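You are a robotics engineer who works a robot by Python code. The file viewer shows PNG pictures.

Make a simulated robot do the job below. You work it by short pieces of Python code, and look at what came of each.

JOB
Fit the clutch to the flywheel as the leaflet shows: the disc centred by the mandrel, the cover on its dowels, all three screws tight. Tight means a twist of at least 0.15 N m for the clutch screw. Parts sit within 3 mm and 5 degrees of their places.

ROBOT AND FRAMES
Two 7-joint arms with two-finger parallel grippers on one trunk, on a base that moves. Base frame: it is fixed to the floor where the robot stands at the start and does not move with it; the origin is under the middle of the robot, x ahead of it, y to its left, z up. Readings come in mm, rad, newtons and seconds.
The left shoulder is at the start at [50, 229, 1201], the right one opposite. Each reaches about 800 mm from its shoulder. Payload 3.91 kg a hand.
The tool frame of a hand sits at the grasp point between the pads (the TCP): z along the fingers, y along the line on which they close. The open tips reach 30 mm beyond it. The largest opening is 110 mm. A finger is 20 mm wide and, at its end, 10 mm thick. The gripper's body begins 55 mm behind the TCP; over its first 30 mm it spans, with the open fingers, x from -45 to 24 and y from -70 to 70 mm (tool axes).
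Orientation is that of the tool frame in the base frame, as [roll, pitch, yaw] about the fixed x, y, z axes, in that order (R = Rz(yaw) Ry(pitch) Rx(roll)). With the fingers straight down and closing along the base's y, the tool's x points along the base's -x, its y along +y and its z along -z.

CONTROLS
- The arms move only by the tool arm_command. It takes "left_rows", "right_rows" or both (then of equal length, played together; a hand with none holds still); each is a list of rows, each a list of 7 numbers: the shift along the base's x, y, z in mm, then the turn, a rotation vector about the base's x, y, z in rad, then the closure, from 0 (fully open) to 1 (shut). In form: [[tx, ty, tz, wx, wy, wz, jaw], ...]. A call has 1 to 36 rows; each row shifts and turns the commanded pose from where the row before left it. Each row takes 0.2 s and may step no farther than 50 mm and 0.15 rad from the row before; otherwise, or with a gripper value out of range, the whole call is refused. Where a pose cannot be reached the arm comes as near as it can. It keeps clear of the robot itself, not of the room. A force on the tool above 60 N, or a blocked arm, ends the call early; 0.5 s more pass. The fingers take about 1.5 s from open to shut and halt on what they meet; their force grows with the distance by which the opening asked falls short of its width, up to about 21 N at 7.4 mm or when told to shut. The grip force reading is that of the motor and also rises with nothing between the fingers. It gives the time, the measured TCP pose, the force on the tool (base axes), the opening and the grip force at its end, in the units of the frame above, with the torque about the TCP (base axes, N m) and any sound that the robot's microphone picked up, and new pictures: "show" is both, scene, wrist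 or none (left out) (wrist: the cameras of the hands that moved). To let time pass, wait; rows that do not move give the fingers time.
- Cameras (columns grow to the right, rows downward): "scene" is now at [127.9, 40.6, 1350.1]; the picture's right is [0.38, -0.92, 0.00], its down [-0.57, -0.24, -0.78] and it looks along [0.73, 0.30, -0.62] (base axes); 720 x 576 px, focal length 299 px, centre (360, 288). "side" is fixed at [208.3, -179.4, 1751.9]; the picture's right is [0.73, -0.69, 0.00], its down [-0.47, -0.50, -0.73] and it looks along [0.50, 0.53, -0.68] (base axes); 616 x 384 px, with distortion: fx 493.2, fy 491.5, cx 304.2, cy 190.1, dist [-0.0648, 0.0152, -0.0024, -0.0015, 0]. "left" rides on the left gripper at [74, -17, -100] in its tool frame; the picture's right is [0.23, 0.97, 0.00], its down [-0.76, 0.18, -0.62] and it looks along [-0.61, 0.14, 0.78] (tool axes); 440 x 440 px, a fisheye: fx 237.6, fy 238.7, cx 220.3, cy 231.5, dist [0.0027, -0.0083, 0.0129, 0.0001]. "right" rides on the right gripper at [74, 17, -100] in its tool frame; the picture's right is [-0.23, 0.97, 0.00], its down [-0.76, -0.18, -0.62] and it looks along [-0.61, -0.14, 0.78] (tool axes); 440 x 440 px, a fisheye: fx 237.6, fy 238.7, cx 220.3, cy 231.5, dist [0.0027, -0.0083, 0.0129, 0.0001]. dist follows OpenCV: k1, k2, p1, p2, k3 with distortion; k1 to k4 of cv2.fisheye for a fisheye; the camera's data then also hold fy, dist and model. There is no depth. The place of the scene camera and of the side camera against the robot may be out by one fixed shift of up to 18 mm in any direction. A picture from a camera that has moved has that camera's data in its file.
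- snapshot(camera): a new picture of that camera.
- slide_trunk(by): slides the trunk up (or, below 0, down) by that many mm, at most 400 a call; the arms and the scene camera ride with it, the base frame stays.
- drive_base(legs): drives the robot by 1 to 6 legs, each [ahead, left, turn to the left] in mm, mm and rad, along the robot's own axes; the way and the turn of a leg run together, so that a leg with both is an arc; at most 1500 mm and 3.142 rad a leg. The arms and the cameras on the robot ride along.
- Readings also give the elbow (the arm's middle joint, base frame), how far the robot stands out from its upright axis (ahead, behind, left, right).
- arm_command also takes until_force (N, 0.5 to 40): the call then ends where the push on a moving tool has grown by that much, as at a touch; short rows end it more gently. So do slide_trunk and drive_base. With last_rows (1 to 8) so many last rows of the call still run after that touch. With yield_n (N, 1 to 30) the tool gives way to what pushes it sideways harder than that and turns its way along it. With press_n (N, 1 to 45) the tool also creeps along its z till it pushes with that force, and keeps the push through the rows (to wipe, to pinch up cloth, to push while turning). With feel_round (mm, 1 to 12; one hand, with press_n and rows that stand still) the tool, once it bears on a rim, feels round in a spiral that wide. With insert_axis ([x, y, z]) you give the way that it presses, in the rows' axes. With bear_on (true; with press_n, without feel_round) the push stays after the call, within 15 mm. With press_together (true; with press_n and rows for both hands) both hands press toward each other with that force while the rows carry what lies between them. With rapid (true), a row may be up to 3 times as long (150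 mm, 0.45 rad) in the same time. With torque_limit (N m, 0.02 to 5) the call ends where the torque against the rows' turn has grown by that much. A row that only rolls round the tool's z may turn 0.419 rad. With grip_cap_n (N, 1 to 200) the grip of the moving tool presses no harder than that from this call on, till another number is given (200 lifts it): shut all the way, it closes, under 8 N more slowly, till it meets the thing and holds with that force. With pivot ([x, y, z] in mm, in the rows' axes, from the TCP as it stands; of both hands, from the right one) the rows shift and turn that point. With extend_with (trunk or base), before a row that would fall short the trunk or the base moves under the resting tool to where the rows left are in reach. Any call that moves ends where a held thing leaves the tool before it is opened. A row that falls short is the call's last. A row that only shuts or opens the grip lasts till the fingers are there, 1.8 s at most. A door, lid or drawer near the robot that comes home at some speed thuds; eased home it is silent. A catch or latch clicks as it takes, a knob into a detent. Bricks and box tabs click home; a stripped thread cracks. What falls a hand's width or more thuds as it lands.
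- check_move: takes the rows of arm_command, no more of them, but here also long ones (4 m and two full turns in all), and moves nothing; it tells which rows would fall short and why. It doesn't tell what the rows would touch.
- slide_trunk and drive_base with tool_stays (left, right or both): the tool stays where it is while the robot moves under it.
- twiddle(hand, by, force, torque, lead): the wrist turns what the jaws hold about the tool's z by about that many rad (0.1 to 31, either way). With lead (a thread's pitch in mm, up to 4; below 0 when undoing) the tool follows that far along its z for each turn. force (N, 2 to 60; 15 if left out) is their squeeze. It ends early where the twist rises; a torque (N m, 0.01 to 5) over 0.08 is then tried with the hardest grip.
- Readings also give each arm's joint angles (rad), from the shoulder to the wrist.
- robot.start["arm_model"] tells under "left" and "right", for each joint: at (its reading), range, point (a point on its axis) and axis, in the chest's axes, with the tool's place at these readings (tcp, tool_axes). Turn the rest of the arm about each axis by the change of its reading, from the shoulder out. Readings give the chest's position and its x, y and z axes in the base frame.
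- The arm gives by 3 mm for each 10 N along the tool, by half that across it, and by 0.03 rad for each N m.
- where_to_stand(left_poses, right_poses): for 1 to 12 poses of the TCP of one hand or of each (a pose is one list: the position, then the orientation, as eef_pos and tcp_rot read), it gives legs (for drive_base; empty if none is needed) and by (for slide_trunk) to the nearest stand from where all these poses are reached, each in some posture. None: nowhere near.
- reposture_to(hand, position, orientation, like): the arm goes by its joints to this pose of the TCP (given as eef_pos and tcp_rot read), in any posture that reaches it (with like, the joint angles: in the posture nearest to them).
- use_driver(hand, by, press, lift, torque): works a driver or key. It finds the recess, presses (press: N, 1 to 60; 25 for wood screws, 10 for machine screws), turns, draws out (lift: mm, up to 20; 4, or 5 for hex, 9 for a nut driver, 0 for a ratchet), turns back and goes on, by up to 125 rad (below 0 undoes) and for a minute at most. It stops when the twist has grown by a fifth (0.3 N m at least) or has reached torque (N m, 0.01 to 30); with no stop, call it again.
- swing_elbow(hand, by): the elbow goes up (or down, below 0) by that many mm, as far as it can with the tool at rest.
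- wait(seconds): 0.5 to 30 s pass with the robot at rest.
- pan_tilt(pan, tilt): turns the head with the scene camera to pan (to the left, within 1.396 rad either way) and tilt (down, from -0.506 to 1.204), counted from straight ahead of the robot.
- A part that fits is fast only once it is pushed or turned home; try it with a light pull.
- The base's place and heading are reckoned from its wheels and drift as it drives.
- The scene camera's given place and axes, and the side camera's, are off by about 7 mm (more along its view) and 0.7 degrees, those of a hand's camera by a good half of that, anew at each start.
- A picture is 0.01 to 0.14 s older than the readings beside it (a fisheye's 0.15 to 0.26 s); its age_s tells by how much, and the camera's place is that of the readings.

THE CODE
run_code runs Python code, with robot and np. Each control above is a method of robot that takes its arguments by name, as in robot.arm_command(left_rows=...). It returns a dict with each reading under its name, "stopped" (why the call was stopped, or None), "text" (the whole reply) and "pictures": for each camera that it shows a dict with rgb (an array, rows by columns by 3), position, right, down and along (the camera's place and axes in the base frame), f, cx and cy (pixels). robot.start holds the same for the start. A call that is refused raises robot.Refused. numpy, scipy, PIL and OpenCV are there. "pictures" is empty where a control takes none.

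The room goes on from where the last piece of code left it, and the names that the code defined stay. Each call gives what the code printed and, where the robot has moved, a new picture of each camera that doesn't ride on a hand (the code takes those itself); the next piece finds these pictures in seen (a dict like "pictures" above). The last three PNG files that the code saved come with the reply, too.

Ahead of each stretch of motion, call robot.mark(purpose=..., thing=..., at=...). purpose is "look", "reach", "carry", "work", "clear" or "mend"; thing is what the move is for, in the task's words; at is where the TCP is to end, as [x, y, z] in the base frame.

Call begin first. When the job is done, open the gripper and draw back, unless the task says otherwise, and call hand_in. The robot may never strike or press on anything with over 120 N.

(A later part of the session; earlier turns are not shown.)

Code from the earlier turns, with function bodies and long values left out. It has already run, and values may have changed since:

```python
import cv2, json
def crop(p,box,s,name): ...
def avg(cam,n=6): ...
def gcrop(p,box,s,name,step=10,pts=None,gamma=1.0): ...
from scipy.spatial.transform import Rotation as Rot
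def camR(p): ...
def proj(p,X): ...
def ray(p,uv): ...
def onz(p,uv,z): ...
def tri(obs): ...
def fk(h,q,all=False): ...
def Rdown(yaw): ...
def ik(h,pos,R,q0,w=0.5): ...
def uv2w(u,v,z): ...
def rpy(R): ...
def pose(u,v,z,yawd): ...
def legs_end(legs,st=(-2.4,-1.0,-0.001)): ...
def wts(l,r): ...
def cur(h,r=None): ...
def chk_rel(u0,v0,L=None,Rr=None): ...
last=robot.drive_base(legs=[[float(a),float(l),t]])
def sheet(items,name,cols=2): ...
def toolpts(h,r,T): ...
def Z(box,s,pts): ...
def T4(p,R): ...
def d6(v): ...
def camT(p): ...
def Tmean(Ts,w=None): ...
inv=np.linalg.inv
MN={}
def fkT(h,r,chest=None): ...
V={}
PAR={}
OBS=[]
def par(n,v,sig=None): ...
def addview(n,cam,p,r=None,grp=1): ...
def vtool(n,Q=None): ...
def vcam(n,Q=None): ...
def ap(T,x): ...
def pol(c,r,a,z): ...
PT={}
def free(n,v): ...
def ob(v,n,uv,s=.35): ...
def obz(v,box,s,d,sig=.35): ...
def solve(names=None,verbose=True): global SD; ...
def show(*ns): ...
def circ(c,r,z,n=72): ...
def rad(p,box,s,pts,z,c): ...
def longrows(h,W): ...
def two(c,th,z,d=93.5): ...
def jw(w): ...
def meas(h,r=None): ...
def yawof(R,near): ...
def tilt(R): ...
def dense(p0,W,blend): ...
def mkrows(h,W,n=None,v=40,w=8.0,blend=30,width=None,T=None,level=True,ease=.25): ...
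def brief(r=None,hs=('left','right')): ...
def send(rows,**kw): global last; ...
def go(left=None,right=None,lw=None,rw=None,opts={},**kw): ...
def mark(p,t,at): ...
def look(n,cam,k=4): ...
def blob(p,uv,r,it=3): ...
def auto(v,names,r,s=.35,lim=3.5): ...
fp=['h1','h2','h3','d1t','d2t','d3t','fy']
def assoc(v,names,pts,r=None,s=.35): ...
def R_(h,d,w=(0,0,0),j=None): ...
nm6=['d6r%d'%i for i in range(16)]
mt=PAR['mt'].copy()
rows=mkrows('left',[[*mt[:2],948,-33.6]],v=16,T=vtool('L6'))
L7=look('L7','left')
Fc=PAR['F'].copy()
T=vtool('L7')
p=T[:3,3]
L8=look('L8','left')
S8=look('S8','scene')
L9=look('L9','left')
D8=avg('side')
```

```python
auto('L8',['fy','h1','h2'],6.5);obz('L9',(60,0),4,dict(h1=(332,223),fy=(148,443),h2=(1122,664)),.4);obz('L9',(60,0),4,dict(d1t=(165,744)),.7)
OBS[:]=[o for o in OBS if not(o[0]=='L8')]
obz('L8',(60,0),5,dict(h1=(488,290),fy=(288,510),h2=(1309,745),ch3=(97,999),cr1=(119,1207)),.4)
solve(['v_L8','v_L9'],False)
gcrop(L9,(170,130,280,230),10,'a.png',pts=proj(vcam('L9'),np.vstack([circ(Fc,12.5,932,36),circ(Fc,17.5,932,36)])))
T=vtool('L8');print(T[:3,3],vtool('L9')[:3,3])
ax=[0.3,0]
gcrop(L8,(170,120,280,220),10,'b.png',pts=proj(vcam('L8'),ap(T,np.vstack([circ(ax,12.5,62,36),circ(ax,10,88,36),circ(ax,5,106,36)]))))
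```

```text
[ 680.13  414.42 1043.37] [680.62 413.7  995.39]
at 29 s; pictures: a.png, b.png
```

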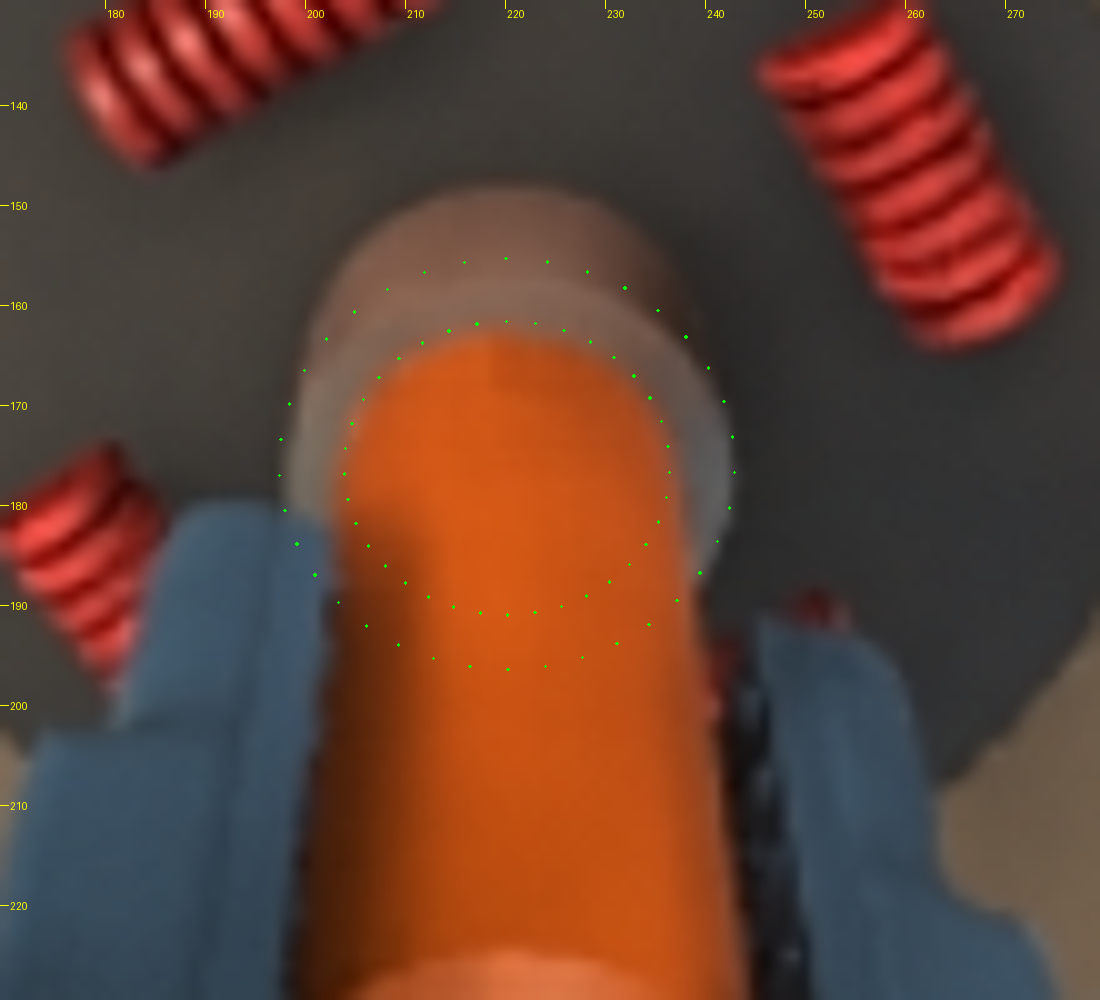

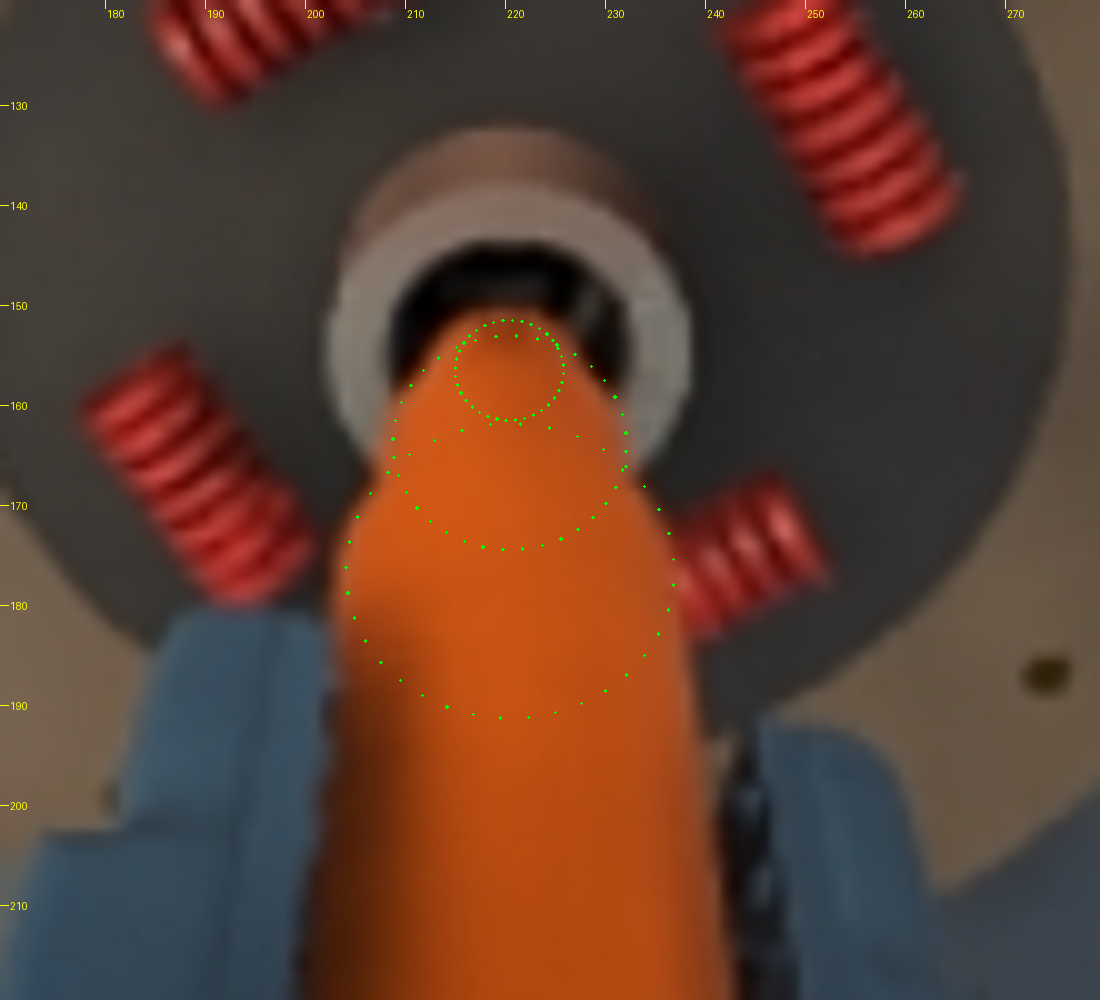

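```python
C=PAR['C'].copy();TH=82.
lA,rA=two(C,TH,1000,100);lB,rB=two(C,TH,899,100)
p=meas('left')[:3,3]
WL=[[*p[:2],1070,-33.5],[*lA[:2],1060,lA[3]],lB];WR=[rA,rB]
kw=dict(blend=25,v=34,w=8.3)
n=max(mkrows('left',WL,'count',**kw),mkrows('right',WR,'count',**kw))
rl=mkrows('left',WL,n,width=110,**kw);rr=mkrows('right',WR,n,width=110,**kw)
ck=robot.check_move(left_rows=rl,right_rows=rr)['text'];print(n,ck)
if ck.startswith('every'):
    mark('clear','mandrel',[*p[:2],1070])
    send({'left':[R_('left',[0,0,0],j=jw(45))]})
    mark('reach','cover',lB)
    send({'left':rl,'right':rr})
    L10=look('L10','left');R10=look('R10','right')
    cp=[k for k in PT if k[0]=='c']
    for n,f in(('L10','a.png'),('R10','b.png')): gcrop(V[n]['p'],(0,60,440,330),3.5,f,step=20,pts=proj(vcam(n),np.vstack([circ(C,100,893),circ(C,125,C[2])]+[PT[k](PAR) for k in cp])))
```

```text
31 every row is in reach
t 29.5 stopped: None chest [347.7, 261.0, 1197.5]
left [680.91 412.94 994.67] yaw -33.58 tilt [-1.73 -2.52] F [-1.3, 0.3, 0.5] M [0.05, -0.02, 0.02] w 45.4 g 0.1 q [1.422, 0.583, -1.457, 2.103, 1.478, -1.658, 0.728]
  >> ["left joints allow a turn about the tool's z of: [3.665, -2.269]"]
t 36.1 stopped: None chest [349.5, 260.9, 1198.4]
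left [746.74 175.81 898.81] yaw -98.22 tilt [-3.39  2.02] F [0.1, -0.5, 0.2] M [-0.02, 0.05, -0.03] w 110.0 g 0.0 q [1.323, -0.236, -1.66, 1.253, 1.353, -1.466, -0.398]
right [720.63 -21.67 898.95] yaw -277.88 tilt [0.32 3.09] F [-0.4, 0.4, 0.5] M [-0.01, 0.01, 0.01] w 109.9 g 0.1 q [1.513, 1.477, -1.927, 2.222, -1.833, 1.25, 2.691]
  >> ["left joints allow a turn about the tool's z of: [2.618, -3.491]", "right joints allow a turn about the tool's z of: [0.175, -5.585]"]
at 36 s; pictures: scene, side, a.png, b.png
```

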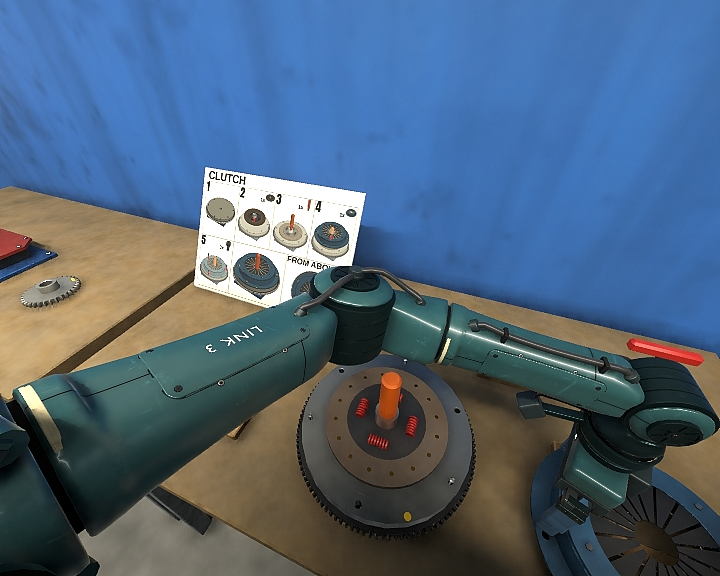

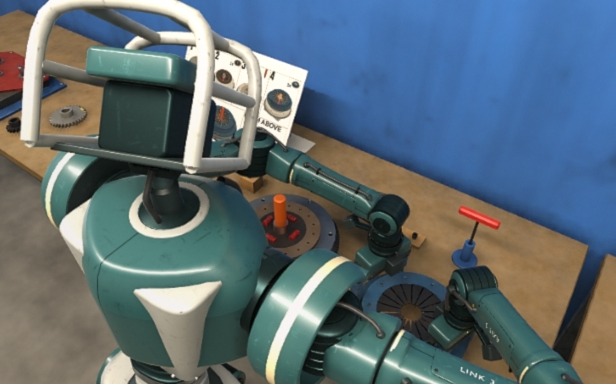

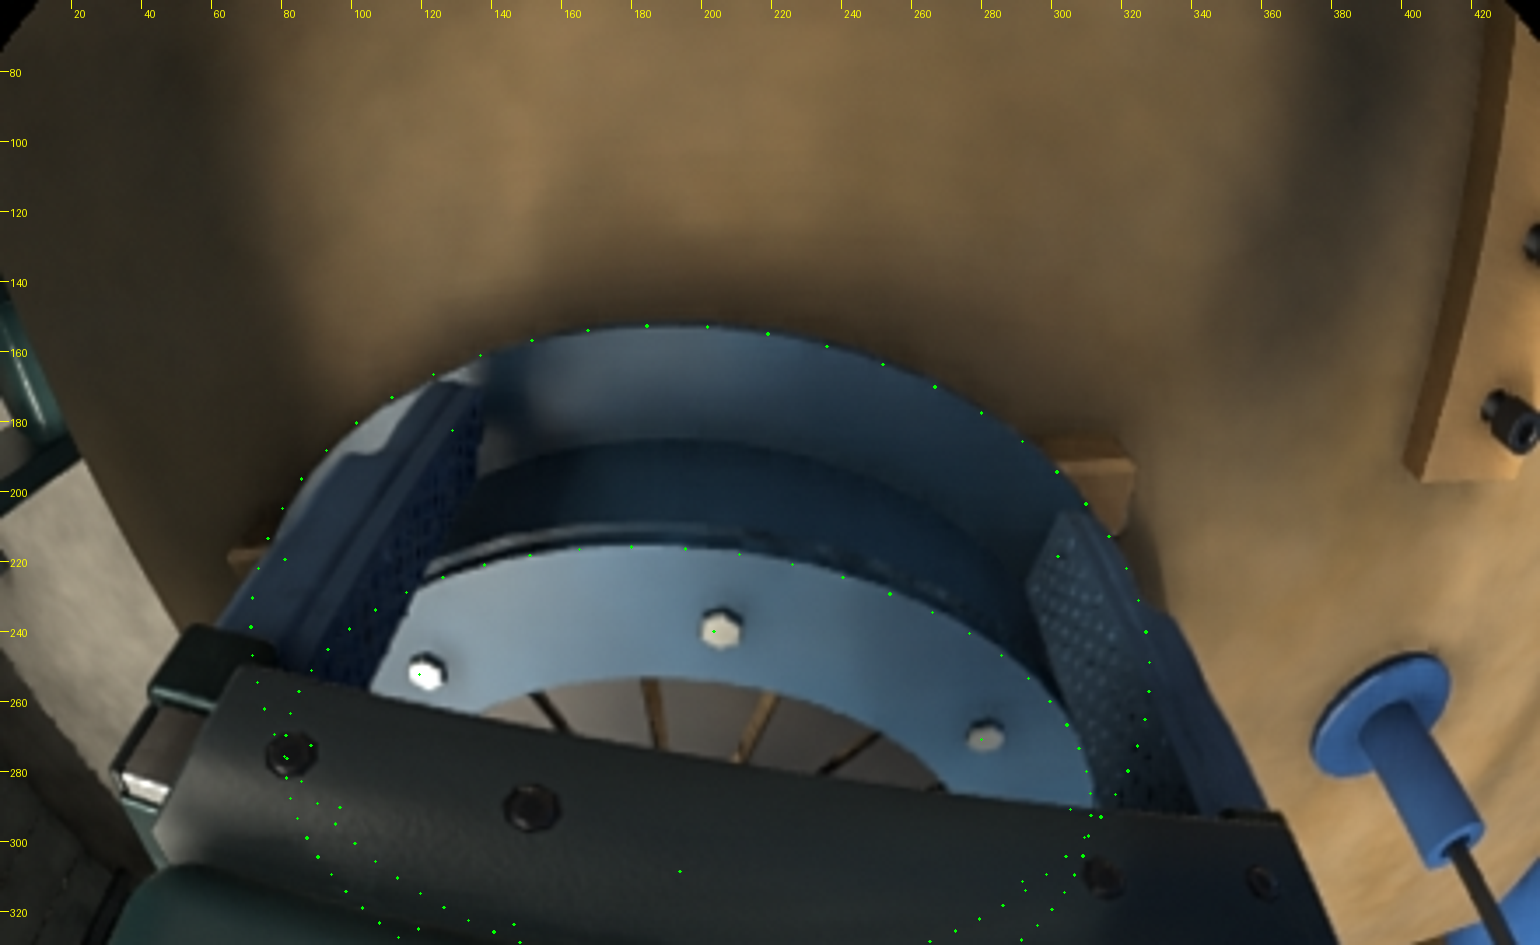

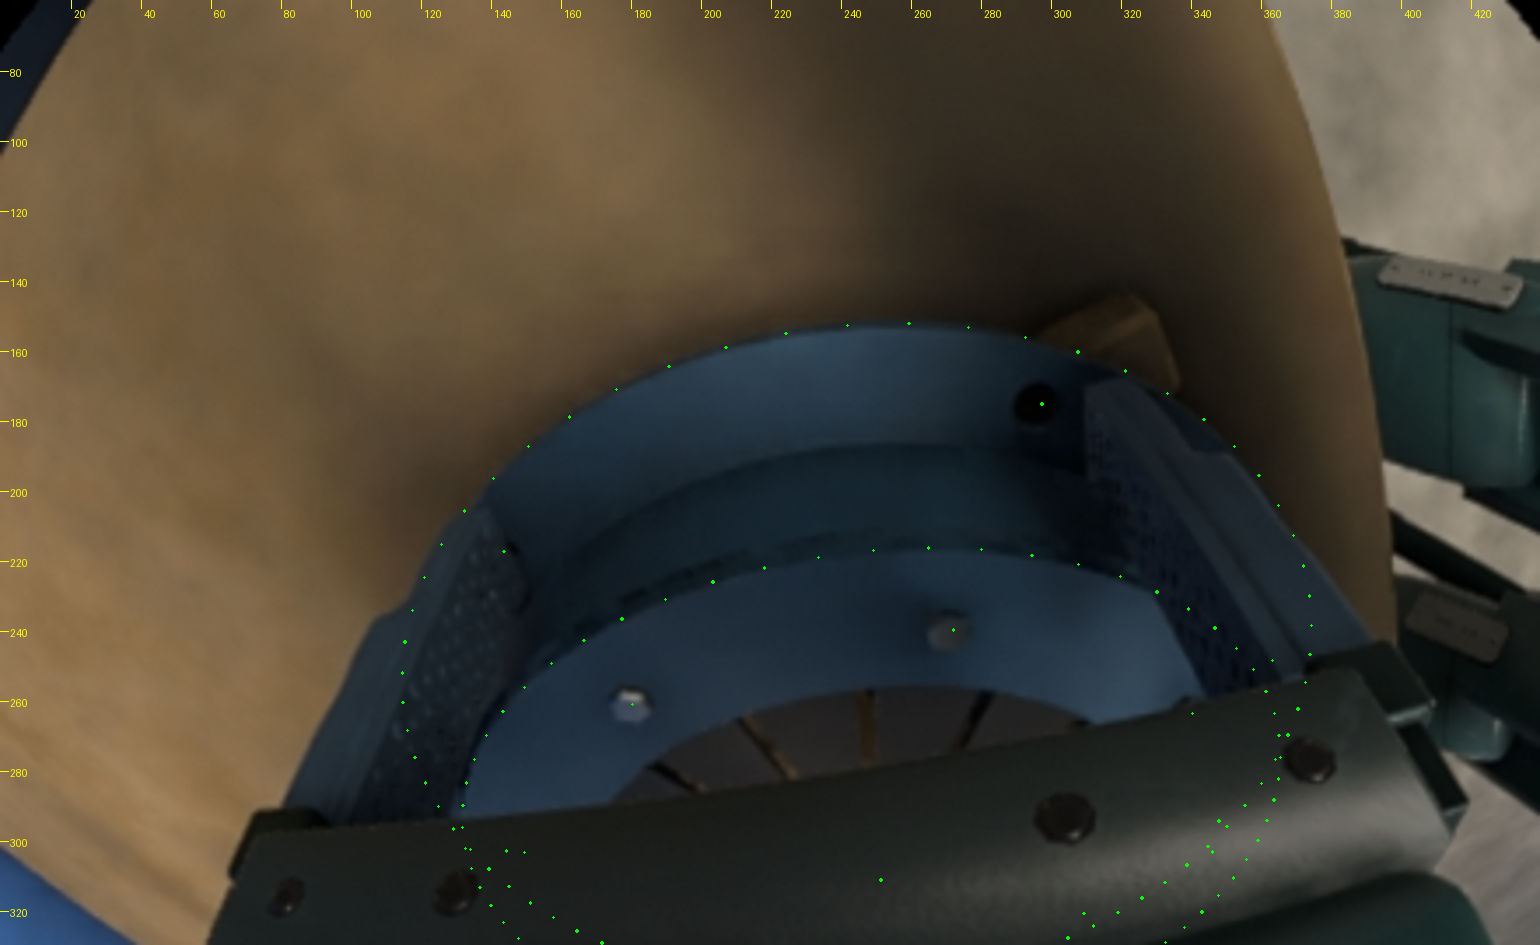

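```python
print(last['left_elbow'],last['right_elbow'])
crn=['cr%d'%i for i in range(9)]
assoc('L10',crn,Z((0,60),3.5,[(427,675),(721,632),(986,738)]),s=.5)
obz('L10',(0,60),3.5,dict(ks=(1455,846),k3=(1425,480),s3=(1523,435)),.6)
assoc('R10',crn+['ch2'],Z((0,60),3.5,[(631,707),(948,634),(1036,404)]),s=.5)
solve();show('C','Ca','Criv','F','Fa','v_L10','v_R10','m_left','m_right','s3','ks')
for n in('L10','R10'): print(n,ap(inv(vtool(n)),PAR['C']),vtool(n)[:3,3])
```

```text
[652.8, 460.4, 1125.0] [548.3, -248.3, 1187.1]
S0 rms 0.15 []
D0 rms 0.21 []
R0 rms 0.16 []
L0 rms 0.13 []
S1 rms 0.26 []
R1 rms 0.20 []
L1 rms 0.28 []
L2 rms 0.13 []
R2 rms 0.20 []
L4 rms 0.27 [('d4r10', [0.3, -1.0])]
S4 rms 0.13 []
L5 rms 0.18 []
L6 rms 0.34 []
S6 rms 0.12 []
L9 rms 0.17 []
L8 rms 0.39 []
L10 rms 0.25 []
R10 rms 0.38 []
C [732.99  77.59 859.38] +- [0.35 0.33 0.76]
Ca [181.42 236.43 116.42  46.43 296.42 146.42] +- [0.09 0.09 0.08 0.09 0.1  0.09]
Criv [ 84.89 126.41 894.92] +- [0.12 0.08 0.72]
F [680.62 413.94 904.77] +- [0.34 0.28 0.72]
Fa [191.44  71.44 311.44 256.44 121.44  11.44 221.45] +- [0.07 0.08 0.08 0.08 0.08 0.09 0.08]
v_L10 [ 0.04 -0.62 -0.1   0.06 -0.1   0.16] +- [0.41 0.38 0.43 1.16 1.19 1.13]
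v_R10 [ 0.23  0.17  0.04 -0.15 -0.08  0.24] +- [0.49 0.42 0.48 1.19 1.2  1.19]
m_left [-1.1  -1.24 -4.23 -4.53  4.54 -2.76] +- [0.3  0.44 0.67 1.67 1.32 1.04]
m_right [-2.1  -0.73 -0.5   2.2  -0.89 -0.13] +- [0.31 0.44 0.69 1.73 1.42 1.14]
s3 [928.73 213.92 863.1 ] +- [2.04 0.75 1.88]
ks [969.13  94.44 899.39] +- [1.55 1.04 1.34]
L10 [-98.98   1.07  40.21] [746.17 175.86 899.18]
R10 [-100.08    0.48   39.99] [719.8  -21.62 899.37]
at 36 s; pictures: none, as the robot has not moved
```

```python
C=PAR['C'].copy();Fc=PAR['F'].copy()
lB,rB=two(C,TH,899,93.5)
dl=np.array(lB[:3])-vtool('L10')[:3,3];dr=np.array(rB[:3])-vtool('R10')[:3,3];print(dl,dr)
mark('reach','cover',lB)
send({'left':[R_('left',dl/3)]*3,'right':[R_('right',dr/3)]*3})
def piv(z=-40):
    return [float(x) for x in (meas('left')[:3,3]-meas('right')[:3,3])/2+[0,0,z]]
send({h:[R_(h,[0,0,0])]*4 for h in('left','right')},press_together=True,press_n=32,pivot=piv())
print(np.linalg.norm(meas('left')[:3,3]-meas('right')[:3,3]))
L11=look('L11','left');R11=look('R11','right')
for n,f in(('L11','a.png'),('R11','b.png')): gcrop(V[n]['p'],(0,60,440,330),3.5,f,step=20,pts=proj(vcam(n),np.vstack([circ(C,100,893),circ(C,125,C[2])]+[PT[k](PAR) for k in cp])))
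```

```text
[-0.16 -5.68 -0.18] [ 0.18  6.62 -0.37]
t 37.0 stopped: None chest [349.3, 260.7, 1198.4]
left [746.9  172.65 898.92] yaw -97.88 tilt [1.48 1.38] F [1.0, 2.8, 0.8] M [0.04, -0.08, 0.18] w 110.0 g 0.0 q [1.321, -0.25, -1.66, 1.236, 1.351, -1.47, -0.394]
right [720.1  -16.44 898.83] yaw -277.77 tilt [-2.29  1.61] F [-0.3, -4.2, 0.5] M [-0.02, 0.07, 0.2] w 109.9 g 0.1 q [1.51, 1.459, -1.923, 2.225, -1.836, 1.255, 2.71]
  >> ["left joints allow a turn about the tool's z of: [2.618, -3.491]", "right joints allow a turn about the tool's z of: [0.175, -5.585]"]
t 37.9 stopped: None chest [348.0, 259.7, 1198.8]
left [746.89 171.31 899.29] yaw -97.92 tilt [26.87 -0.89] F [-2.7, 31.5, 5.9] M [0.24, 0.0, -0.19] w 110.0 g 0.1 q [1.321, -0.271, -1.663, 1.21, 1.347, -1.491, -0.4]
right [719.97 -16.66 899.11] yaw -277.69 tilt [-26.66   6.93] F [-2.3, -34.8, 7.0] M [-0.29, 0.13, 0.46] w 109.9 g 0.1 q [1.506, 1.44, -1.92, 2.222, -1.845, 1.278, 2.728]
  >> ["left joints allow a turn about the tool's z of: [2.618, -3.491]", "right joints allow a turn about the tool's z of: [0.175, -5.76]"]
189.88436874675506
at 38 s; pictures: scene, side, a.png, b.png
```

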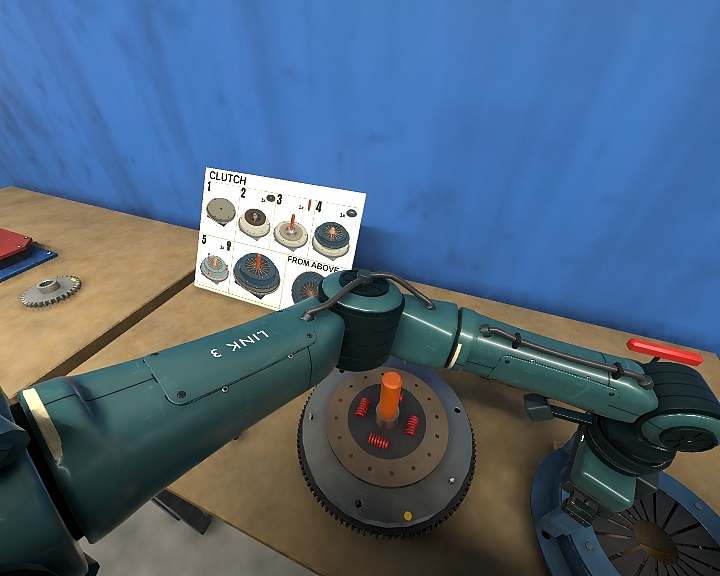

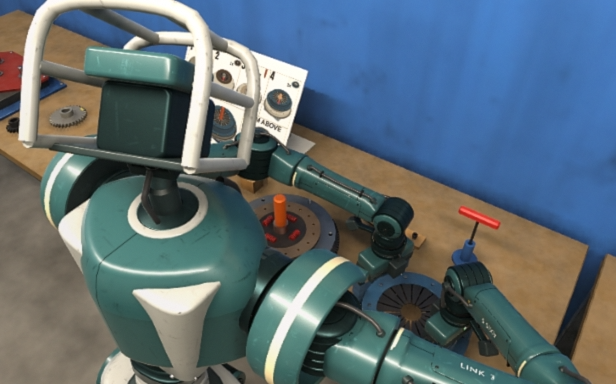

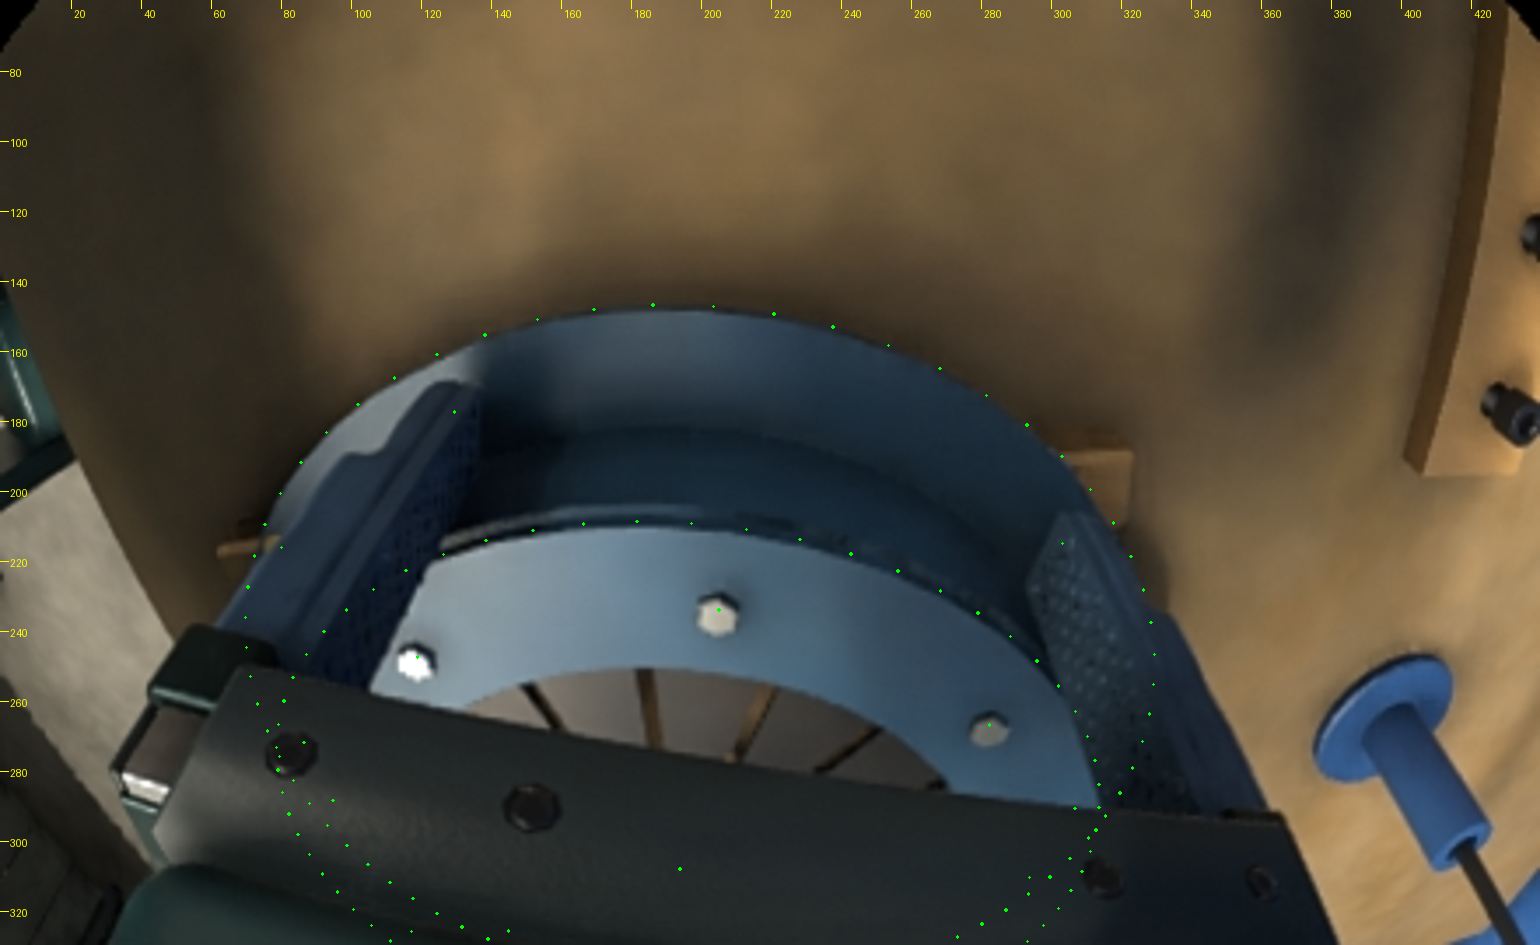

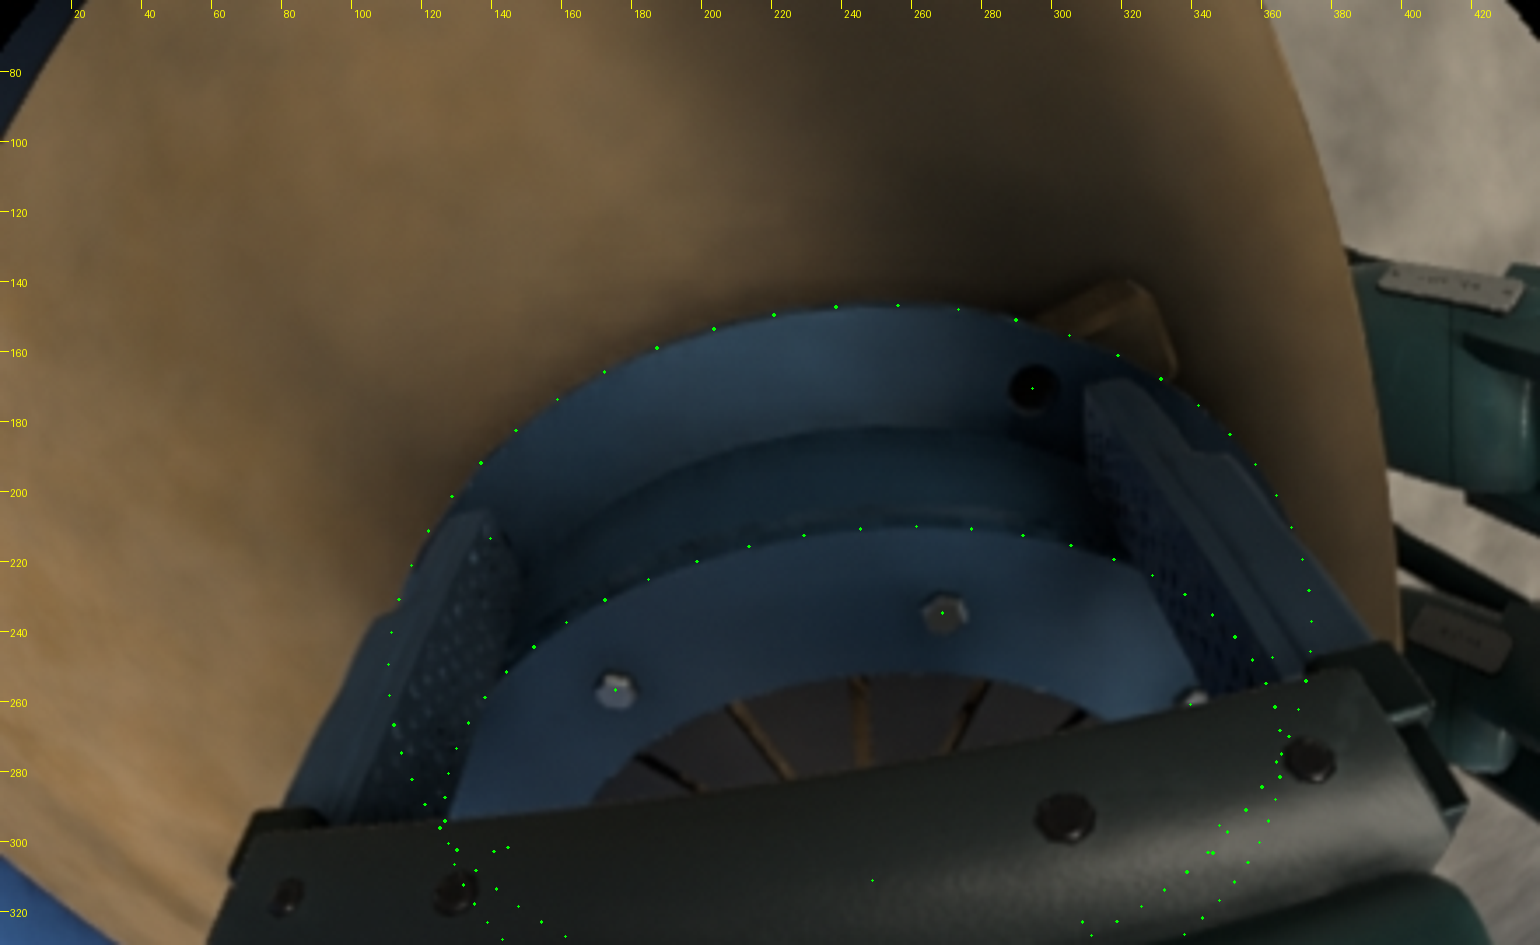

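```python
def both(rows,pz=-40,n=32,**kw):
    r=send({h:[R_(h,x[:3],x[3:6] if len(x)>3 else (0,0,0)) for x in rows] for h in('left','right')},press_together=True,press_n=n,pivot=piv(pz),**kw)
    a,b=meas('left')[:3,3],meas('right')[:3,3]
    print('mid',(a+b)/2,'dist %.1f'%np.linalg.norm(a-b),'ang %.2f'%np.degrees(np.arctan2(*(a-b)[1::-1])),'Fsum',np.add(r['left_force'],r['right_force']),'elbows',r['left_elbow'],r['right_elbow'])
mark('carry','cover',two(Fc,TH+75,947,95)[0])
both([[0,0,z] for z in(2,4,7,8,6,3)])
L12=look('L12','left');R12=look('R12','right')
for n,f in(('L12','a.png'),('R12','b.png')): gcrop(V[n]['p'],(0,60,440,330),3.5,f,step=20)
for a,b,q in((L11,L12,(204.6,235.6)),(R11,R12,(175.5,257))): print(blob(a,q,9),blob(b,q,9))
```

```text
t 39.5 stopped: None chest [350.2, 260.9, 1198.8]
left [749.85 172.23 920.73] yaw -98.46 tilt [41.18  0.43] F [3.4, 31.2, -11.9] M [0.51, -0.15, -0.51] w 110.0 g 0.4 q [1.36, -0.272, -1.63, 1.225, 1.368, -1.539, -0.401]
right [721.19 -15.1  921.46] yaw -278.43 tilt [-34.95  18.64] F [-2.4, -32.0, -11.8] M [-0.52, 0.13, 0.06] w 109.9 g 0.1 q [1.543, 1.456, -1.873, 2.25, -1.789, 1.358, 2.735]
  >> ["left joints allow a turn about the tool's z of: [2.618, -3.491]", "right joints allow a turn about the tool's z of: [0.175, -5.76]"]
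mid [735.52  78.56 921.1 ] dist 189.5 ang 81.30 Fsum [  1.   -0.8 -23.7] elbows [652.1, 451.8, 1133.1] [554.1, -244.8, 1189.9]
[204.92 234.87] [205.78 232.  ]
[175.45 257.13] [175.35 252.88]
at 40 s; pictures: scene, side, a.png, b.png
```

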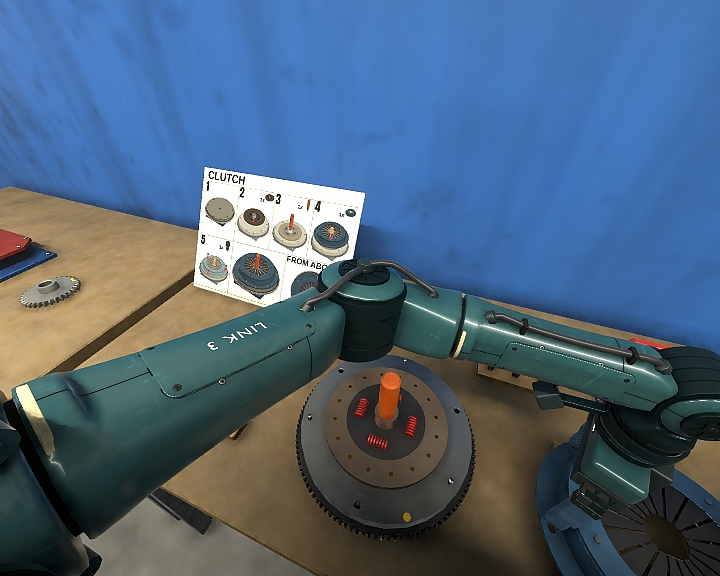

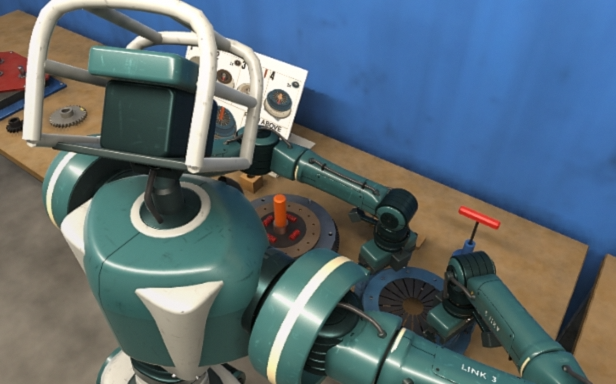

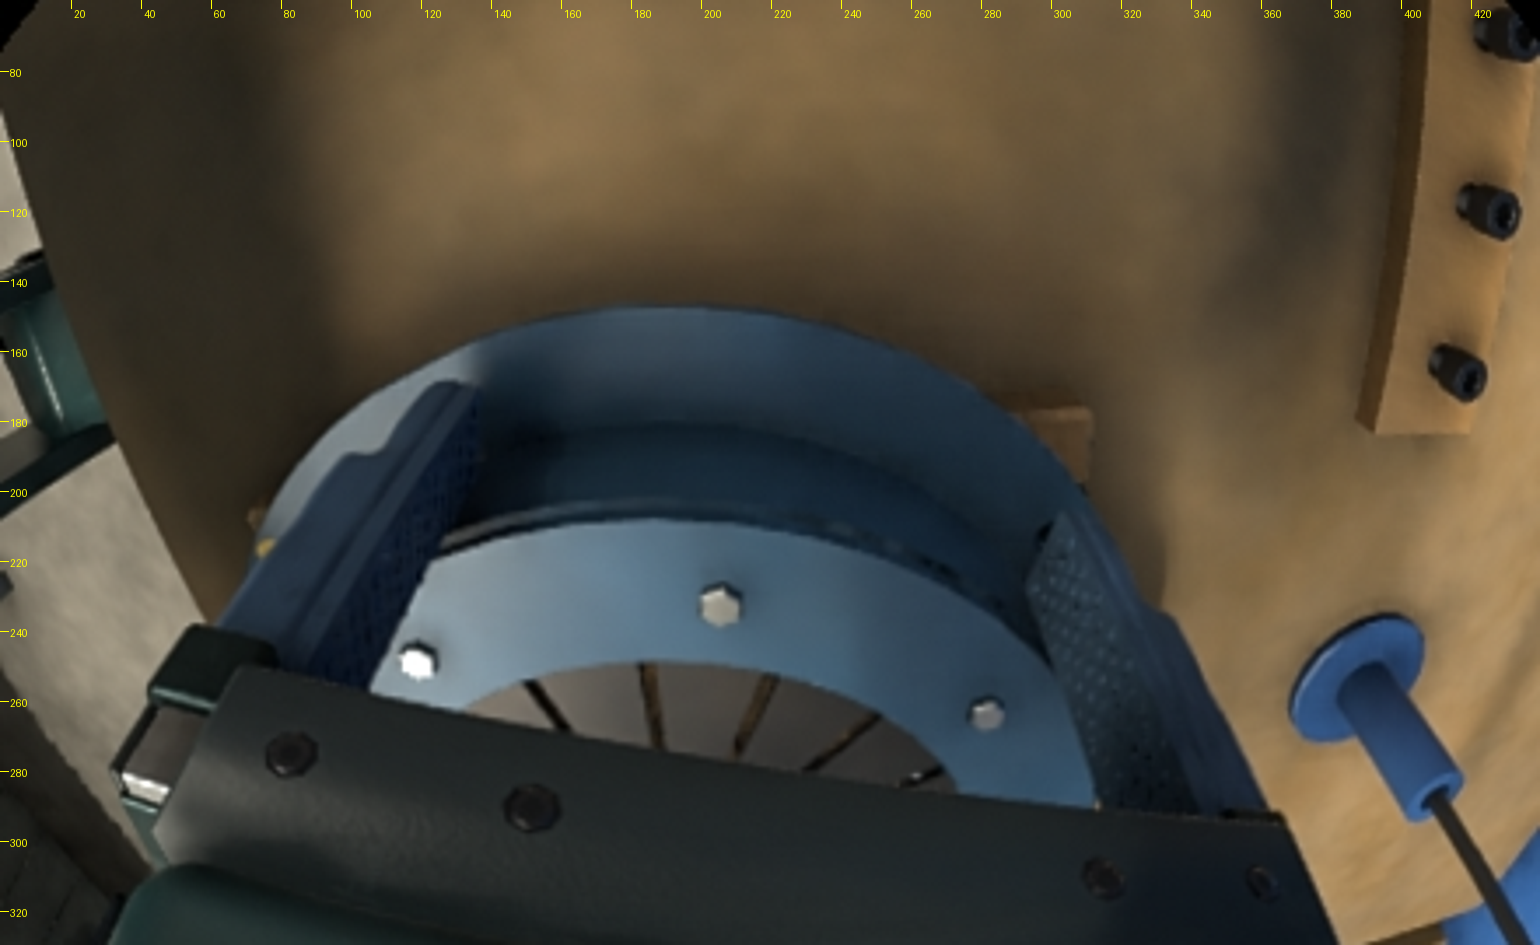

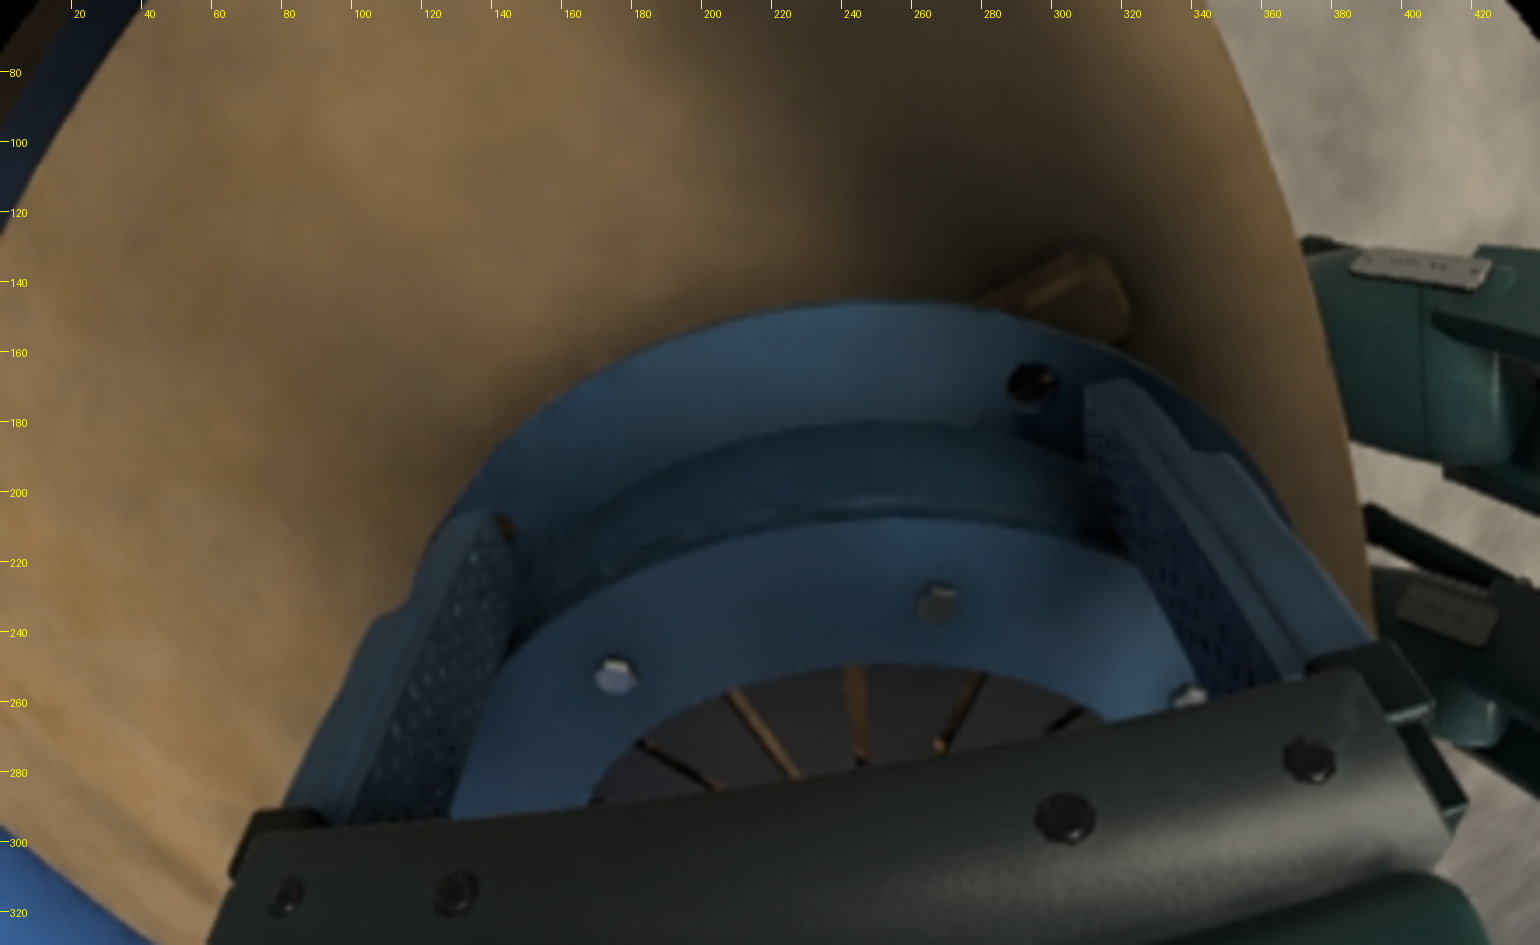

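```python
La=avg('left',2);Ra=avg('right',2)
for a,b,q in((L12,La,(205.8,232)),(L12,La,(281.3,264)),(R12,Ra,(175.4,253))): print(blob(a,q,9),blob(b,q,9))
# cover model in its own frame (dowel d3 at 0 deg, flange top z=0)
rz=PAR['Criv'][2]-PAR['C'][2]
CM={'cr%d'%i:pol([0,0],85,190-40*i,rz) for i in range(9)}
CM.update({k:pol([0,0],113,a,0) for k,a in dict(ch1=245,ch2=300,ch3=180,ch4=110,ch5=0,ch6=60).items()});CM['cy']=pol([0,0],119,210,.3)
def covT(x): return T4(x[:3],(Rot.from_rotvec([x[3]/1000,x[4]/1000,0])*Rot.from_euler('z',x[5],degrees=True)).as_matrix())
def covfit(tag,x0,obs,extra=[]):
    par(tag,x0)
    for k in CM: PT[tag+k]=lambda Q,k=k:ap(covT(Q[tag]),CM[k])
    for v,pts in obs.items(): assoc(v,[tag+k for k in CM],pts,s=.4)
    solve([tag]+['v_'+v for v in obs]+extra,False);show(tag)
    for v in obs: print(v,[(o[1],(proj(vcam(v),PT[o[1]](PAR))[0]-o[2]).round(1).tolist()) for o in OBS if o[0]==v])
    for v in obs:
        if V[v]['cam'] in MN: print(v,'tips in cover frame',ap(inv(covT(PAR[tag]))@vtool(v),[[-10,-55,30],[-10,55,30]]))
obz('L12',(0,60),3.5,dict(ks=(1434,797),k3=(1376,432),s3=(1468,381),s2=(1502,215)),.6)
covfit('K12',[735.5,78.5,878,0,0,-64.3],{'L12':Z((0,60),3.5,[(418,663),(721,608),(987,716)]),'R12':Z((0,60),3.5,[(615,678),(937,605),(1031,384)])})
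covfit('K11',[733,77.5,859,0,0,-63.6],{'L11':Z((0,60),3.5,[(415,665),(717,617),(990,731)]),'R11':Z((0,60),3.5,[(615,693),(943,616),(1034,387)])})
```

```text
[205.81 231.97] [205.79 231.99]
[281.31 263.26] [281.33 263.25]
[175.35 252.88] [175.37 252.84]
K12 [733.79  77.86 878.5    0.73  36.   -63.92] +- [0.42 0.52 0.48 5.78 3.92 0.17]
L12 [('ks', [-0.2, -0.1]), ('k3', [-0.3, 0.1]), ('s3', [-0.2, 0.1]), ('s2', [-0.4, -0.3]), ('K12cr0', [0.0, 0.0]), ('K12cr1', [-0.1, -0.1]), ('K12cr2', [0.2, 0.1])]
R12 [('K12cr5', [-0.0, 0.0]), ('K12cr6', [-0.1, -0.1]), ('K12ch2', [0.2, -0.0])]
L12 tips in cover frame [[-101.91    4.28   10.02]
 [ -39.57   94.85   13.17]]
R12 tips in cover frame [[101.85  -3.2   13.13]
 [ 39.52 -93.81  10.68]]
K11 [732.83  77.08 860.62  -1.06   0.74 -63.36] +- [0.46 0.57 0.52 6.01 3.82 0.17]
L11 [('K11cr0', [-0.1, -0.0]), ('K11cr1', [0.0, -0.0]), ('K11cr2', [-0.1, -0.0])]
R11 [('K11cr5', [-0.3, 0.1]), ('K11cr6', [0.1, -0.3]), ('K11ch2', [0.1, 0.3])]
L11 tips in cover frame [[-101.78    3.81    8.84]
 [ -39.42   94.43    8.64]]
R11 tips in cover frame [[101.52  -2.86   8.21]
 [ 39.43 -93.66   8.43]]
at 40 s; pictures: none, as the robot has not moved
```

```python
axv=np.array([np.cos(np.radians(TH-90)),np.sin(np.radians(TH-90)),0])
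zs=(0,0,1,2,3,2)
send({'left':[R_('left',[0,0,z],-axv*.055/6) for z in zs],'right':[R_('right',[0,0,z],axv*.052/6) for z in zs]},press_together=True,press_n=42)
L13=look('L13','left');R13=look('R13','right')
for n,f in(('L13','a.png'),('R13','b.png')): gcrop(V[n]['p'],(0,60,440,330),3.5,f,step=20)
LP=Z((0,60),3.5,[(418,663),(721,608),(987,716)]);RP=Z((0,60),3.5,[(615,678),(937,605),(1031,384)])
def track(a,b,pts,r=10,s=9):
    out=[];A=cv2.cvtColor(a['rgb'],cv2.COLOR_RGB2LAB)[:,:,2].astype(np.float32);B=cv2.cvtColor(b['rgb'],cv2.COLOR_RGB2LAB)[:,:,2].astype(np.float32)
    for q in pts:
        t=cv2.getRectSubPix(A,(2*r+1,2*r+1),tuple(map(float,q)));w=cv2.getRectSubPix(B,(2*(r+s)+1,2*(r+s)+1),tuple(map(float,q)))
        m=cv2.matchTemplate(w,t,cv2.TM_CCOEFF_NORMED);m=cv2.resize(m,None,fx=10,fy=10,interpolation=cv2.INTER_CUBIC)
        y,x=np.unravel_index(m.argmax(),m.shape);out.append((q[0]+(x+.5)/10-.5-s,q[1]+(y+.5)/10-.5-s))
    return out
lp13=track(L12,L13,LP);rp13=track(R12,R13,RP);print(np.array(lp13)-LP,np.array(rp13)-RP)
covfit('K13',PAR['K12']+[0,0,8,0,0,0],{'L13':lp13,'R13':rp13})
```

```text
t 41.2 stopped: None chest [350.1, 261.0, 1198.8]
left [750.85 173.55 927.6 ] yaw -98.58 tilt [9.6  3.09] F [2.7, 41.4, -13.1] M [0.99, -0.21, -0.7] w 110.0 g 0.0 q [1.361, -0.25, -1.606, 1.251, 1.372, -1.534, -0.405]
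right [720.99 -14.12 928.56] yaw -278.54 tilt [-6.85 15.69] F [-3.4, -42.1, -12.1] M [-0.94, 0.22, 0.1] w 109.9 g 0.3 q [1.55, 1.478, -1.852, 2.255, -1.758, 1.354, 2.71]
  >> ["left joints allow a turn about the tool's z of: [2.618, -3.491]", "right joints allow a turn about the tool's z of: [0.175, -5.585]"]
[[ 0.45 -0.55]
 [ 0.25 -0.45]
 [-0.45 -0.65]] [[ 0.55 -0.45]
 [-0.35 -0.35]
 [ 0.25 -0.75]]
K13 [734.94  79.55 886.47   3.99  38.59 -64.31] +- [0.51 0.62 0.53 6.06 4.01 0.18]
L13 [('K13cr0', [-0.1, -0.3]), ('K13cr1', [-0.2, 0.2]), ('K13cr2', [0.2, -0.1])]
R13 [('K13cr5', [-0.4, -0.3]), ('K13cr6', [0.2, 0.1]), ('K13ch2', [0.0, 0.1])]
L13 tips in cover frame [[-101.1     3.75    9.93]
 [ -39.19   94.6    13.67]]
R13 tips in cover frame [[101.35  -2.83  13.72]
 [ 39.42 -93.7   11.1 ]]
at 41 s; pictures: scene, side, a.png, b.png
```

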